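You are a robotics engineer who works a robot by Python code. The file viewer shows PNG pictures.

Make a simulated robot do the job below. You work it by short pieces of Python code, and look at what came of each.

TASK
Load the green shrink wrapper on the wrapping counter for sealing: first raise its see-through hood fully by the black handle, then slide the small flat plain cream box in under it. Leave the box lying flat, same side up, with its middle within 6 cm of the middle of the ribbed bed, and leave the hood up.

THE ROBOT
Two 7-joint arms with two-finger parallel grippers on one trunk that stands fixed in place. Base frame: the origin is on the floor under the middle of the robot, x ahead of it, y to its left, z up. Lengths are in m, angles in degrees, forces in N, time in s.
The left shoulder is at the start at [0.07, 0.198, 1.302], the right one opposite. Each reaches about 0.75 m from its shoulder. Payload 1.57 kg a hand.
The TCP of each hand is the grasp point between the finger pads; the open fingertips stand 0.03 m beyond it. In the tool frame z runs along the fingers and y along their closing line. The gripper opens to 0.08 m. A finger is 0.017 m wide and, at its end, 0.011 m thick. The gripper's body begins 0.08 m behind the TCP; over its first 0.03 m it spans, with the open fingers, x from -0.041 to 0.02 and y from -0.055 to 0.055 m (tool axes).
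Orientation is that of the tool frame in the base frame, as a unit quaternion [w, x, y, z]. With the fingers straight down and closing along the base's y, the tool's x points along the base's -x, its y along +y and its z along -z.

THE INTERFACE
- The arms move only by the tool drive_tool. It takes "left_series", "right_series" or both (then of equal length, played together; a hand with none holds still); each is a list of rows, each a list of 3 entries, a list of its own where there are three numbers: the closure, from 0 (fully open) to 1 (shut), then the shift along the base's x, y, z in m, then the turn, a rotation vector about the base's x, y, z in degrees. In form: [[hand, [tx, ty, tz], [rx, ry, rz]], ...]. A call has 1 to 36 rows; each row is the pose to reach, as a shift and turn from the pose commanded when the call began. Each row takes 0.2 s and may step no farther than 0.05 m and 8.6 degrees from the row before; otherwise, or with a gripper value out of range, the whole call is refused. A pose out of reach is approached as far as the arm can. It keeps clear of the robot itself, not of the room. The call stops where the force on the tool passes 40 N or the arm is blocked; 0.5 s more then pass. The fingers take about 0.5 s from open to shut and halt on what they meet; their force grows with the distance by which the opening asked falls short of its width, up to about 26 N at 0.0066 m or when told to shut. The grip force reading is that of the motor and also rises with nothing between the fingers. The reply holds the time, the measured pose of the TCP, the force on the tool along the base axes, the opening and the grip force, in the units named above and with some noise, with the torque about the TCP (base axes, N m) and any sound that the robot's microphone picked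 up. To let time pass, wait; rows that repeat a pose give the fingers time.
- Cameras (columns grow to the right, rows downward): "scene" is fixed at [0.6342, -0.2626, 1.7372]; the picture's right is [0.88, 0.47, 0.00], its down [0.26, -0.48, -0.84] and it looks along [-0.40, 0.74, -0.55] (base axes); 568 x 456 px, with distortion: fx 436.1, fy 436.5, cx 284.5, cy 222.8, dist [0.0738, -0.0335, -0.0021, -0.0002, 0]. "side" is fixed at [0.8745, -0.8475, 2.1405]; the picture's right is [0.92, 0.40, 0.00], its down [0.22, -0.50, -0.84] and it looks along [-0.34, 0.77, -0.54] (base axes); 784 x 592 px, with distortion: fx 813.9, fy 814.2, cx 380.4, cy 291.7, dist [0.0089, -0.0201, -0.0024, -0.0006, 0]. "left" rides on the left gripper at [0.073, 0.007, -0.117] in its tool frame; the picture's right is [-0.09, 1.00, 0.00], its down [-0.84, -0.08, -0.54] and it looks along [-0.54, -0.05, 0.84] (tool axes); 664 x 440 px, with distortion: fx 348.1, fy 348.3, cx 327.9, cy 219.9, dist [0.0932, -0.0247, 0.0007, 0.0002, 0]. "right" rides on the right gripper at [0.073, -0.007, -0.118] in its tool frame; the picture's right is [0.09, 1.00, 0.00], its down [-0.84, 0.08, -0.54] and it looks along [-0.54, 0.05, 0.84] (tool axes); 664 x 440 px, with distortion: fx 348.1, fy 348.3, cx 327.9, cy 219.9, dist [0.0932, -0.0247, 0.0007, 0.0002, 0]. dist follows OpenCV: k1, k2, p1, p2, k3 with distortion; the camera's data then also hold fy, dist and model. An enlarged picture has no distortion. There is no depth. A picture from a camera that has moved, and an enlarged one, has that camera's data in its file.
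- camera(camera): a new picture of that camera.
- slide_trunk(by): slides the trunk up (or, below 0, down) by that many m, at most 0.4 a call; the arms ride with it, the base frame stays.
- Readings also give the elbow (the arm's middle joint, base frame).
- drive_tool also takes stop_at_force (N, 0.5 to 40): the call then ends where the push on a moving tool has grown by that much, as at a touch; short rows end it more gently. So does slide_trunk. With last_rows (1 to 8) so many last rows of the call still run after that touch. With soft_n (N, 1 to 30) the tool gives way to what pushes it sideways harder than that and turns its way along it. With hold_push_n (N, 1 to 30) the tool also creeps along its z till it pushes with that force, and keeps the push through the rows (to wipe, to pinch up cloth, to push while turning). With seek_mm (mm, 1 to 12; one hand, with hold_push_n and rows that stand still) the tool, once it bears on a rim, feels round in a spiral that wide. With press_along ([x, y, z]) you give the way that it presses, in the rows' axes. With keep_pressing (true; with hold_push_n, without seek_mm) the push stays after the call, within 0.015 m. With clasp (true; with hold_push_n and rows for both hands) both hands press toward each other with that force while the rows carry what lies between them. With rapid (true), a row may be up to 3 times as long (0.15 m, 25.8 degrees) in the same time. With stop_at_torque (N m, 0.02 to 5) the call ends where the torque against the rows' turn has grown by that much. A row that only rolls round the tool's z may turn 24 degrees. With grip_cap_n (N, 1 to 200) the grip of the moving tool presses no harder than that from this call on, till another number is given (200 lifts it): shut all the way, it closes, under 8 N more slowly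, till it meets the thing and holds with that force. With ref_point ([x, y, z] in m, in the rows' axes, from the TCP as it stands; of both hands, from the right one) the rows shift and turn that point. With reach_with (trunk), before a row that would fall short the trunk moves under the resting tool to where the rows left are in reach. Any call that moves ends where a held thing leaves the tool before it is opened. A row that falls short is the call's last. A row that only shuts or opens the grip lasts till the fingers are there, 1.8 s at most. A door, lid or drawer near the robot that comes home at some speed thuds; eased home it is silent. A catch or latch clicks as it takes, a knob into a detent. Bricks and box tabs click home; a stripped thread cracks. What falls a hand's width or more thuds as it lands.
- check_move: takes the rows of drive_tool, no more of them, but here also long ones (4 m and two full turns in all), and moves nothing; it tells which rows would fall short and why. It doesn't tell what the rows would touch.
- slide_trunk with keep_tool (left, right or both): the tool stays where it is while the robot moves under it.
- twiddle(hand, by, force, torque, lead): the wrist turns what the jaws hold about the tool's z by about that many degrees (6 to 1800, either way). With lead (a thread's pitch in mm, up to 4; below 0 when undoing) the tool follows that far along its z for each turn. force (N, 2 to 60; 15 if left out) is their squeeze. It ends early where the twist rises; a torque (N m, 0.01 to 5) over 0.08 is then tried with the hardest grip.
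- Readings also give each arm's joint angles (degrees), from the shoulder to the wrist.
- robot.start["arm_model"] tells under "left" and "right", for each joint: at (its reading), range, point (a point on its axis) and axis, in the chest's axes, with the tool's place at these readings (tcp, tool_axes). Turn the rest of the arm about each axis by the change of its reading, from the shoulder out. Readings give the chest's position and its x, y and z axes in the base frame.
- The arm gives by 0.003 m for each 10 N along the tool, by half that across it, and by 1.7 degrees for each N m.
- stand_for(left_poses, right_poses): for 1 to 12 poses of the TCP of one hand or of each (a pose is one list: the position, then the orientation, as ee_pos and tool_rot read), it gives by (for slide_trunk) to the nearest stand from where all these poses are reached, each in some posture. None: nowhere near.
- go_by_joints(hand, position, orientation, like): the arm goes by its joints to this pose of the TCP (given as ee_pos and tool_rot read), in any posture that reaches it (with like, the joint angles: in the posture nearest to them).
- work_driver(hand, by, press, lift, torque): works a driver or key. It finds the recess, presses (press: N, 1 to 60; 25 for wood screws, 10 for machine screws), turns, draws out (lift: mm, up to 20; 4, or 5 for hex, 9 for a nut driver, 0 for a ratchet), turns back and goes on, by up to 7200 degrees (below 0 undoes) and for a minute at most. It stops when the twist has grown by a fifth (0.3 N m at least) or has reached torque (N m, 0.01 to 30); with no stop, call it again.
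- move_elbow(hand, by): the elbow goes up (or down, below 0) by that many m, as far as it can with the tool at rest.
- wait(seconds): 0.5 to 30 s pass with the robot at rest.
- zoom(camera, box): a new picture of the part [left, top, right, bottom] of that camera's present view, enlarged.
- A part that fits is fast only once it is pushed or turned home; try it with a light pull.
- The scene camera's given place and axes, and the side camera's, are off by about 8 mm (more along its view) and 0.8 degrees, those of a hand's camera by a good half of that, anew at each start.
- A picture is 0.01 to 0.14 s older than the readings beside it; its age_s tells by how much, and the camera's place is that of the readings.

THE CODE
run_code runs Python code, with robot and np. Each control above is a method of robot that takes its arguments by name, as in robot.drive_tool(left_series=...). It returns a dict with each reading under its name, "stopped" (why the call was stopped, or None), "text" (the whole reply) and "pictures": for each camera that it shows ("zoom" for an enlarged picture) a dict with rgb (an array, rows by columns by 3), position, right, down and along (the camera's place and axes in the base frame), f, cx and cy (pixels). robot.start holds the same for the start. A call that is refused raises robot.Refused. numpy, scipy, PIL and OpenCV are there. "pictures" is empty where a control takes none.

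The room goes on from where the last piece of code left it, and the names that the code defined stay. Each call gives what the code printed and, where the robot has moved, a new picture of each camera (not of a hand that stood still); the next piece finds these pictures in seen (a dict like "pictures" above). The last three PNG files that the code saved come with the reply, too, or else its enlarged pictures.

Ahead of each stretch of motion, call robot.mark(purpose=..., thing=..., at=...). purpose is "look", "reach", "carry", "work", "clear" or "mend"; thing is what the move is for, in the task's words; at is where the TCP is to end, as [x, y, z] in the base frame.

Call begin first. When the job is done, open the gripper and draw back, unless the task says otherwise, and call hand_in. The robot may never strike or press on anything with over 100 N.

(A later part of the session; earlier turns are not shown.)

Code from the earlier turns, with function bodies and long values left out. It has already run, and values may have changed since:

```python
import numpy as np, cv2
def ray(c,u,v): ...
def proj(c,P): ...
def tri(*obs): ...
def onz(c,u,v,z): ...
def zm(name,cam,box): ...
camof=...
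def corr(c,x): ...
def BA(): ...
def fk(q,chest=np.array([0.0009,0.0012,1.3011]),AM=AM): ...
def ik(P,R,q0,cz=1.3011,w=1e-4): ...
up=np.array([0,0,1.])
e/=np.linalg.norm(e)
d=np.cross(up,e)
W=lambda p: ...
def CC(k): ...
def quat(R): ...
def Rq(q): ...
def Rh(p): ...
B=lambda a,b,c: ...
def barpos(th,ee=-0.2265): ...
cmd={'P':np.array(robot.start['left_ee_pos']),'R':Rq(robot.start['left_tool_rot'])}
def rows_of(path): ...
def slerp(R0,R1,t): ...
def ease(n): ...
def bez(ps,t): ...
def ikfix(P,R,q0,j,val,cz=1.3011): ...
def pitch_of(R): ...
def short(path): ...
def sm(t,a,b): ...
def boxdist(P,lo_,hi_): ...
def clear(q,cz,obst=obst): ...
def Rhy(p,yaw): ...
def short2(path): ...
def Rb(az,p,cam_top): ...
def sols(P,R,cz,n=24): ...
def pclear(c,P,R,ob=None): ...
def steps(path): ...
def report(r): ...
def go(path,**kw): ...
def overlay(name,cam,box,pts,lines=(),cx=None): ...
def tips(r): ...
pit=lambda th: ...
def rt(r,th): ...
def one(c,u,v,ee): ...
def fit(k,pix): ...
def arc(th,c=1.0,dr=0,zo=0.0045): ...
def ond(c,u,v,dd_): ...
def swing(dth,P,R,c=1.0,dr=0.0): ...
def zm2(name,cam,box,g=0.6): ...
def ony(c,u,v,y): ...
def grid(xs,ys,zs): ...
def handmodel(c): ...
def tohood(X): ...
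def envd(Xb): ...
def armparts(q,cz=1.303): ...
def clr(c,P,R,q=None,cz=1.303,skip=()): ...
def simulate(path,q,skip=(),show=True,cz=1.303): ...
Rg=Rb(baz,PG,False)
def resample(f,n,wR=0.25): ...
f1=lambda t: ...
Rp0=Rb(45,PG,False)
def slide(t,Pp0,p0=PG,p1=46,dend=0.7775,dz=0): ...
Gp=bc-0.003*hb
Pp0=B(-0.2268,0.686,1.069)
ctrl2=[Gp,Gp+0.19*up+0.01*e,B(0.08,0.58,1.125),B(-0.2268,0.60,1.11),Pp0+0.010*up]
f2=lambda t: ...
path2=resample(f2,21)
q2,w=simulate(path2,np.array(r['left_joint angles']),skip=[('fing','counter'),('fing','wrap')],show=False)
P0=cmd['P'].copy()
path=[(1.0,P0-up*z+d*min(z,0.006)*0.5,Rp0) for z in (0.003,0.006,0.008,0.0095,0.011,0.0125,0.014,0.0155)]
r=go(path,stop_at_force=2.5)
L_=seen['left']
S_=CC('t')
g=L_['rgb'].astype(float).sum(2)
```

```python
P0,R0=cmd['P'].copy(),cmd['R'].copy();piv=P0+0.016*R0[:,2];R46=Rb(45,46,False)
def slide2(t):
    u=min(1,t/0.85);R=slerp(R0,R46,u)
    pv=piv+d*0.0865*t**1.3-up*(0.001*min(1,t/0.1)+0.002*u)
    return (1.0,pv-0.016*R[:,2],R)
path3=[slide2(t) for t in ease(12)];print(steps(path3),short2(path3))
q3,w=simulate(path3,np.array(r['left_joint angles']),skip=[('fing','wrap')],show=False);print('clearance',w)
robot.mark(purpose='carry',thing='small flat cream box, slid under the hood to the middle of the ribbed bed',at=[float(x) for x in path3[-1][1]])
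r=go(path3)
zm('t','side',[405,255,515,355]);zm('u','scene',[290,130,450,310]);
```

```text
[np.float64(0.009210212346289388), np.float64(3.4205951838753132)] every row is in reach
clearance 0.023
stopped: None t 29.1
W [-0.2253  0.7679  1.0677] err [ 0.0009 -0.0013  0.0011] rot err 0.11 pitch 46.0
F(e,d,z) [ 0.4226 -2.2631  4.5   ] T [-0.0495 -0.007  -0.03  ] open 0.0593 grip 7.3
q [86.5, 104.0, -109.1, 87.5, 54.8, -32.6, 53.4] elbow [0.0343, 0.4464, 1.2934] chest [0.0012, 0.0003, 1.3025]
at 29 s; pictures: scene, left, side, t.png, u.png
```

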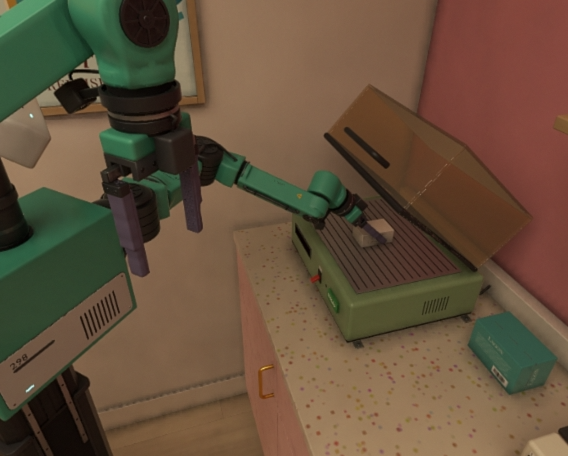

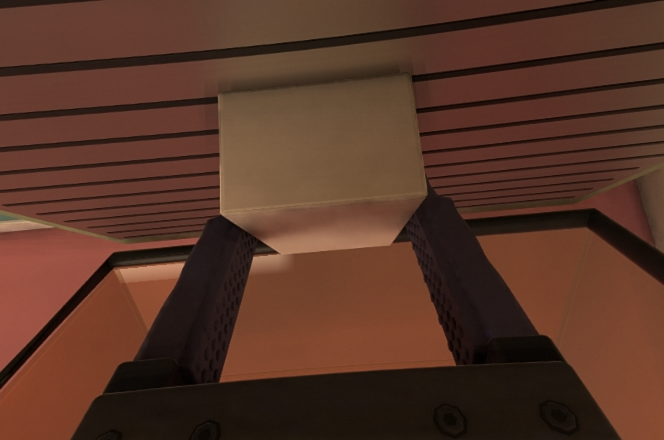

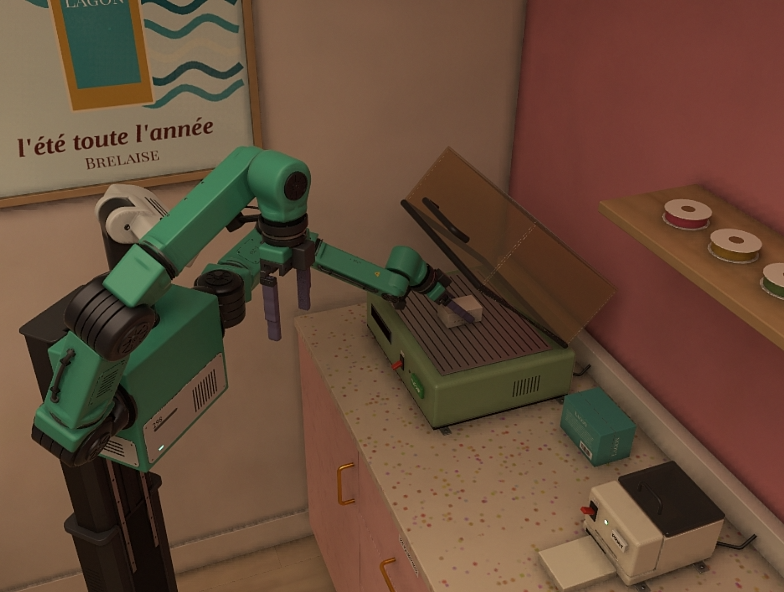

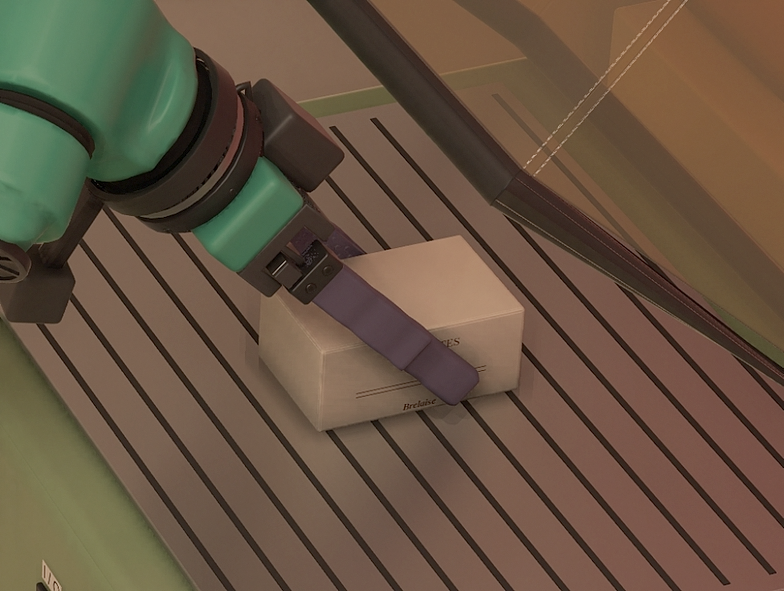

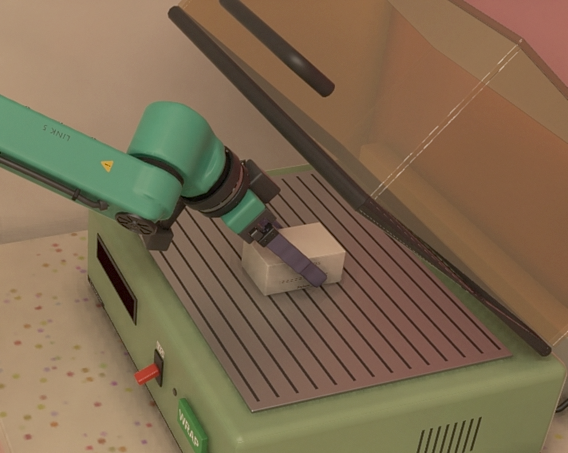

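```python
S_=CC('t');L_=seen['left']
X=[tri((S_,*a_),(L_,*b_))[0] for a_,b_ in (((323,348),(220,213)),((524,309),(281,254)),((462,235),(391,245)))]
for x in X:print(W(x))
ctr=W((X[0]+X[2])/2);off=np.hypot(ctr[0]+0.2268,ctr[1]-0.7775);print('centre',ctr,'off',off)
P0,R0=cmd['P'].copy(),cmd['R'].copy();Rend=Rb(45,58,False)
ctrl3=[P0,P0-0.08*d+0.045*up,B(-0.215,0.60,1.135),B(-0.17,0.53,1.19)]
f3=lambda t:(0.0,bez(ctrl3,t),slerp(R0,Rend,sm(t,0.4,1.0)))
path4=[(0.0,P0,R0)]+resample(f3,12);msg=short2(path4);print(steps(path4),msg)
q4,w=simulate(path4,np.array(r['left_joint angles']),skip=[('fing','wrap')],show=False);print('clearance',w,q4.round(0))
if off<0.025 and w>0.018 and msg.startswith('every'):
    robot.mark(purpose='clear',thing='small flat cream box',at=[float(x) for x in path4[-1][1]])
    r=go(path4)
    zm('t','side',[330,60,660,400]);zm('u','side',[360,250,580,410]);camof['u']='side'
```

```text
[-0.1979  0.7268  1.0743]
[-0.1971  0.8149  1.0737]
[-0.2552  0.8156  1.0735]
centre [-0.2266  0.7712  1.0739] off 0.0063073128822542235
[np.float64(0.029197566858740493), np.float64(2.7739183567895234)]  row 12, 13 (row 12: joint 4 at its end (1 is at the shoulder); short by 0.018 m and 1.0 degrees; another posture of the arm reaches the last pose; with reach_with the robot looks for a place from whi
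clearance 0.033 [ 150.  139. -112.  144.   54. -115.   38.]
at 29 s; pictures: scene, side
```

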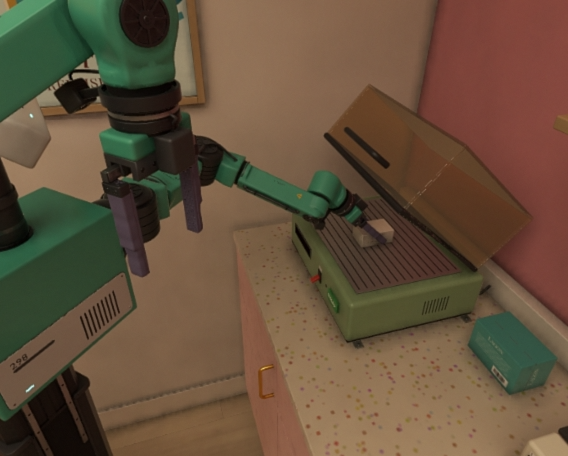

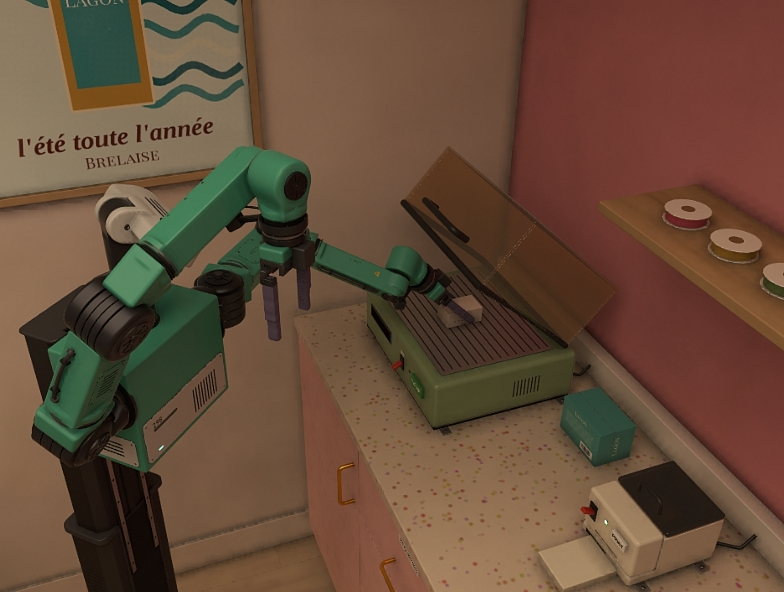

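```python
Rend=Rb(45,72,False)
ctrl3=[P0,P0-0.08*d+0.045*up,B(-0.226,0.62,1.135),B(-0.226,0.55,1.165)]
path4=[(0.0,P0,R0)]+resample(f3,12);msg=short2(path4);print(steps(path4),msg)
q4,w=simulate(path4,np.array(r['left_joint angles']),skip=[('fing','wrap')],show=False);print('clearance',w,q4.round(0))
if w>0.018 and msg.startswith('every'):
    robot.mark(purpose='clear',thing='small flat cream box',at=[float(x) for x in path4[-1][1]])
    r=go(path4)
    zm('t','side',[330,60,660,400]);zm('u','side',[360,250,580,410]);camof['u']='side'
```

```text
[np.float64(0.028434940675065717), np.float64(5.0862255924522435)] every row is in reach
clearance 0.033 [ 83. 136. -76. 129.  88. -80.  40.]
stopped: None t 33.4
W [-0.2276  0.5482  1.1642] err [-0.0016 -0.0018 -0.0008] rot err 0.15 pitch 71.9
F(e,d,z) [0.4245 0.2825 0.3   ] T [-0.0141  0.0142 -0.01  ] open 0.08 grip 0.1
q [82.7, 137.2, -76.0, 130.3, 88.2, -79.4, 39.8] elbow [-0.0952, 0.3857, 1.3314] chest [0.0019, 0.0018, 1.3042]
at 33 s; pictures: scene, left, side, t.png, u.png
```

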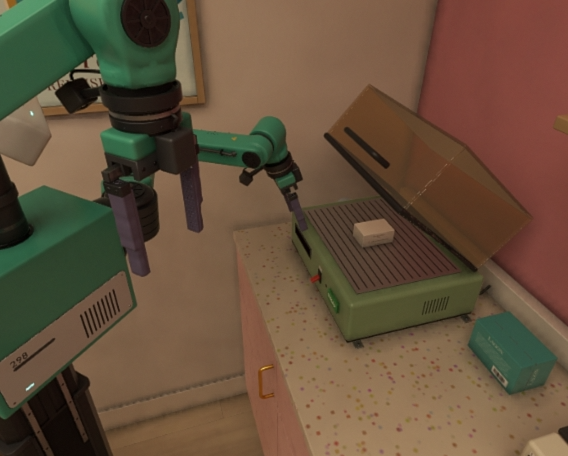

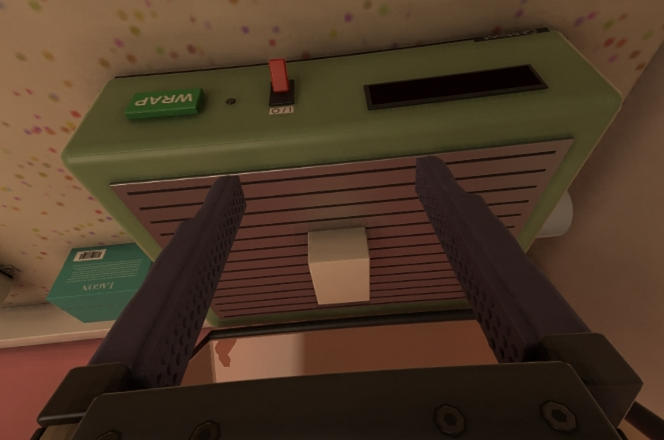

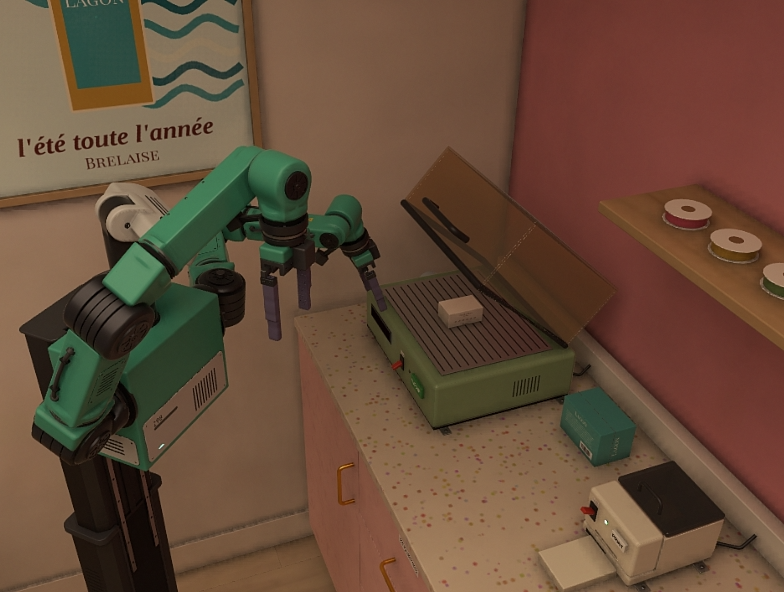

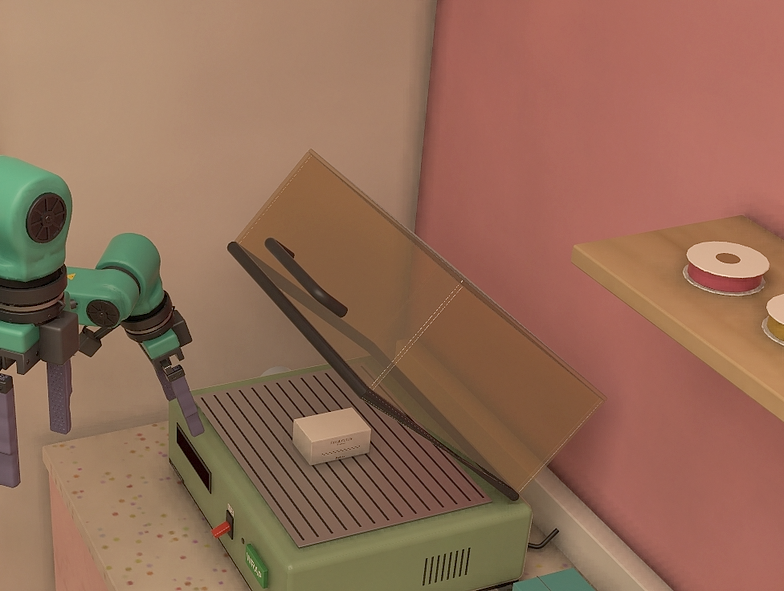

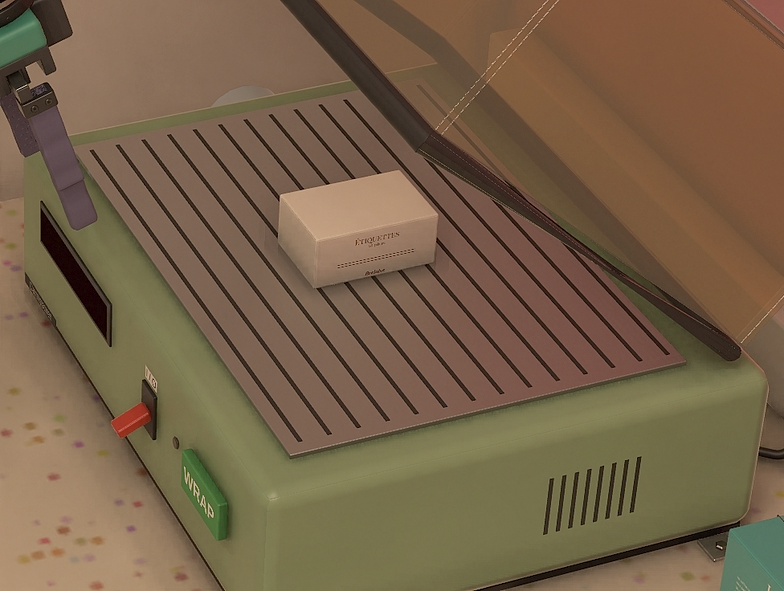

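```python
S_=CC('u')
bedc=W((onz(S_,291,455,1.035)+onz(S_,685,362,1.035))/2+(onz(S_,76,149,1.035)-onz(S_,291,455,1.035))/2)
boxc=W((onz(S_,279,196,1.074)+onz(S_,438,213,1.074))/2)
print(bedc,boxc,np.hypot(*(bedc-boxc)[:2]))
x=fit('t',dict(HFR=(463,282),HFL=(311,150),HBR=(607,398),post=(345,311)))
```

```text
[-0.2239  0.7774  1.035 ] [-0.223   0.7702  1.074 ] 0.007338521087374584
HFR [-0.0178  0.6199  1.2166] [-0.0178  0.8186  1.3853]
HFL [-0.4312  0.6188  1.2167] [-0.4312  0.8183  1.386 ]
HBR [-0.0172  0.9341  1.2167] [-0.0172  1.0527  1.1764]
post [-0.1467  0.6196  1.0913] [-0.1467  0.7377  1.2964]
[ 0.9408  1.0419 42.0855] [ 0.0012  0.0013  0.0007  0.0014  0.0003 -0.0003 -0.0021 -0.0025]
at 33 s; pictures: none, as the robot has not moved
```

Request:
hand_in()

```text
Handed in.
```

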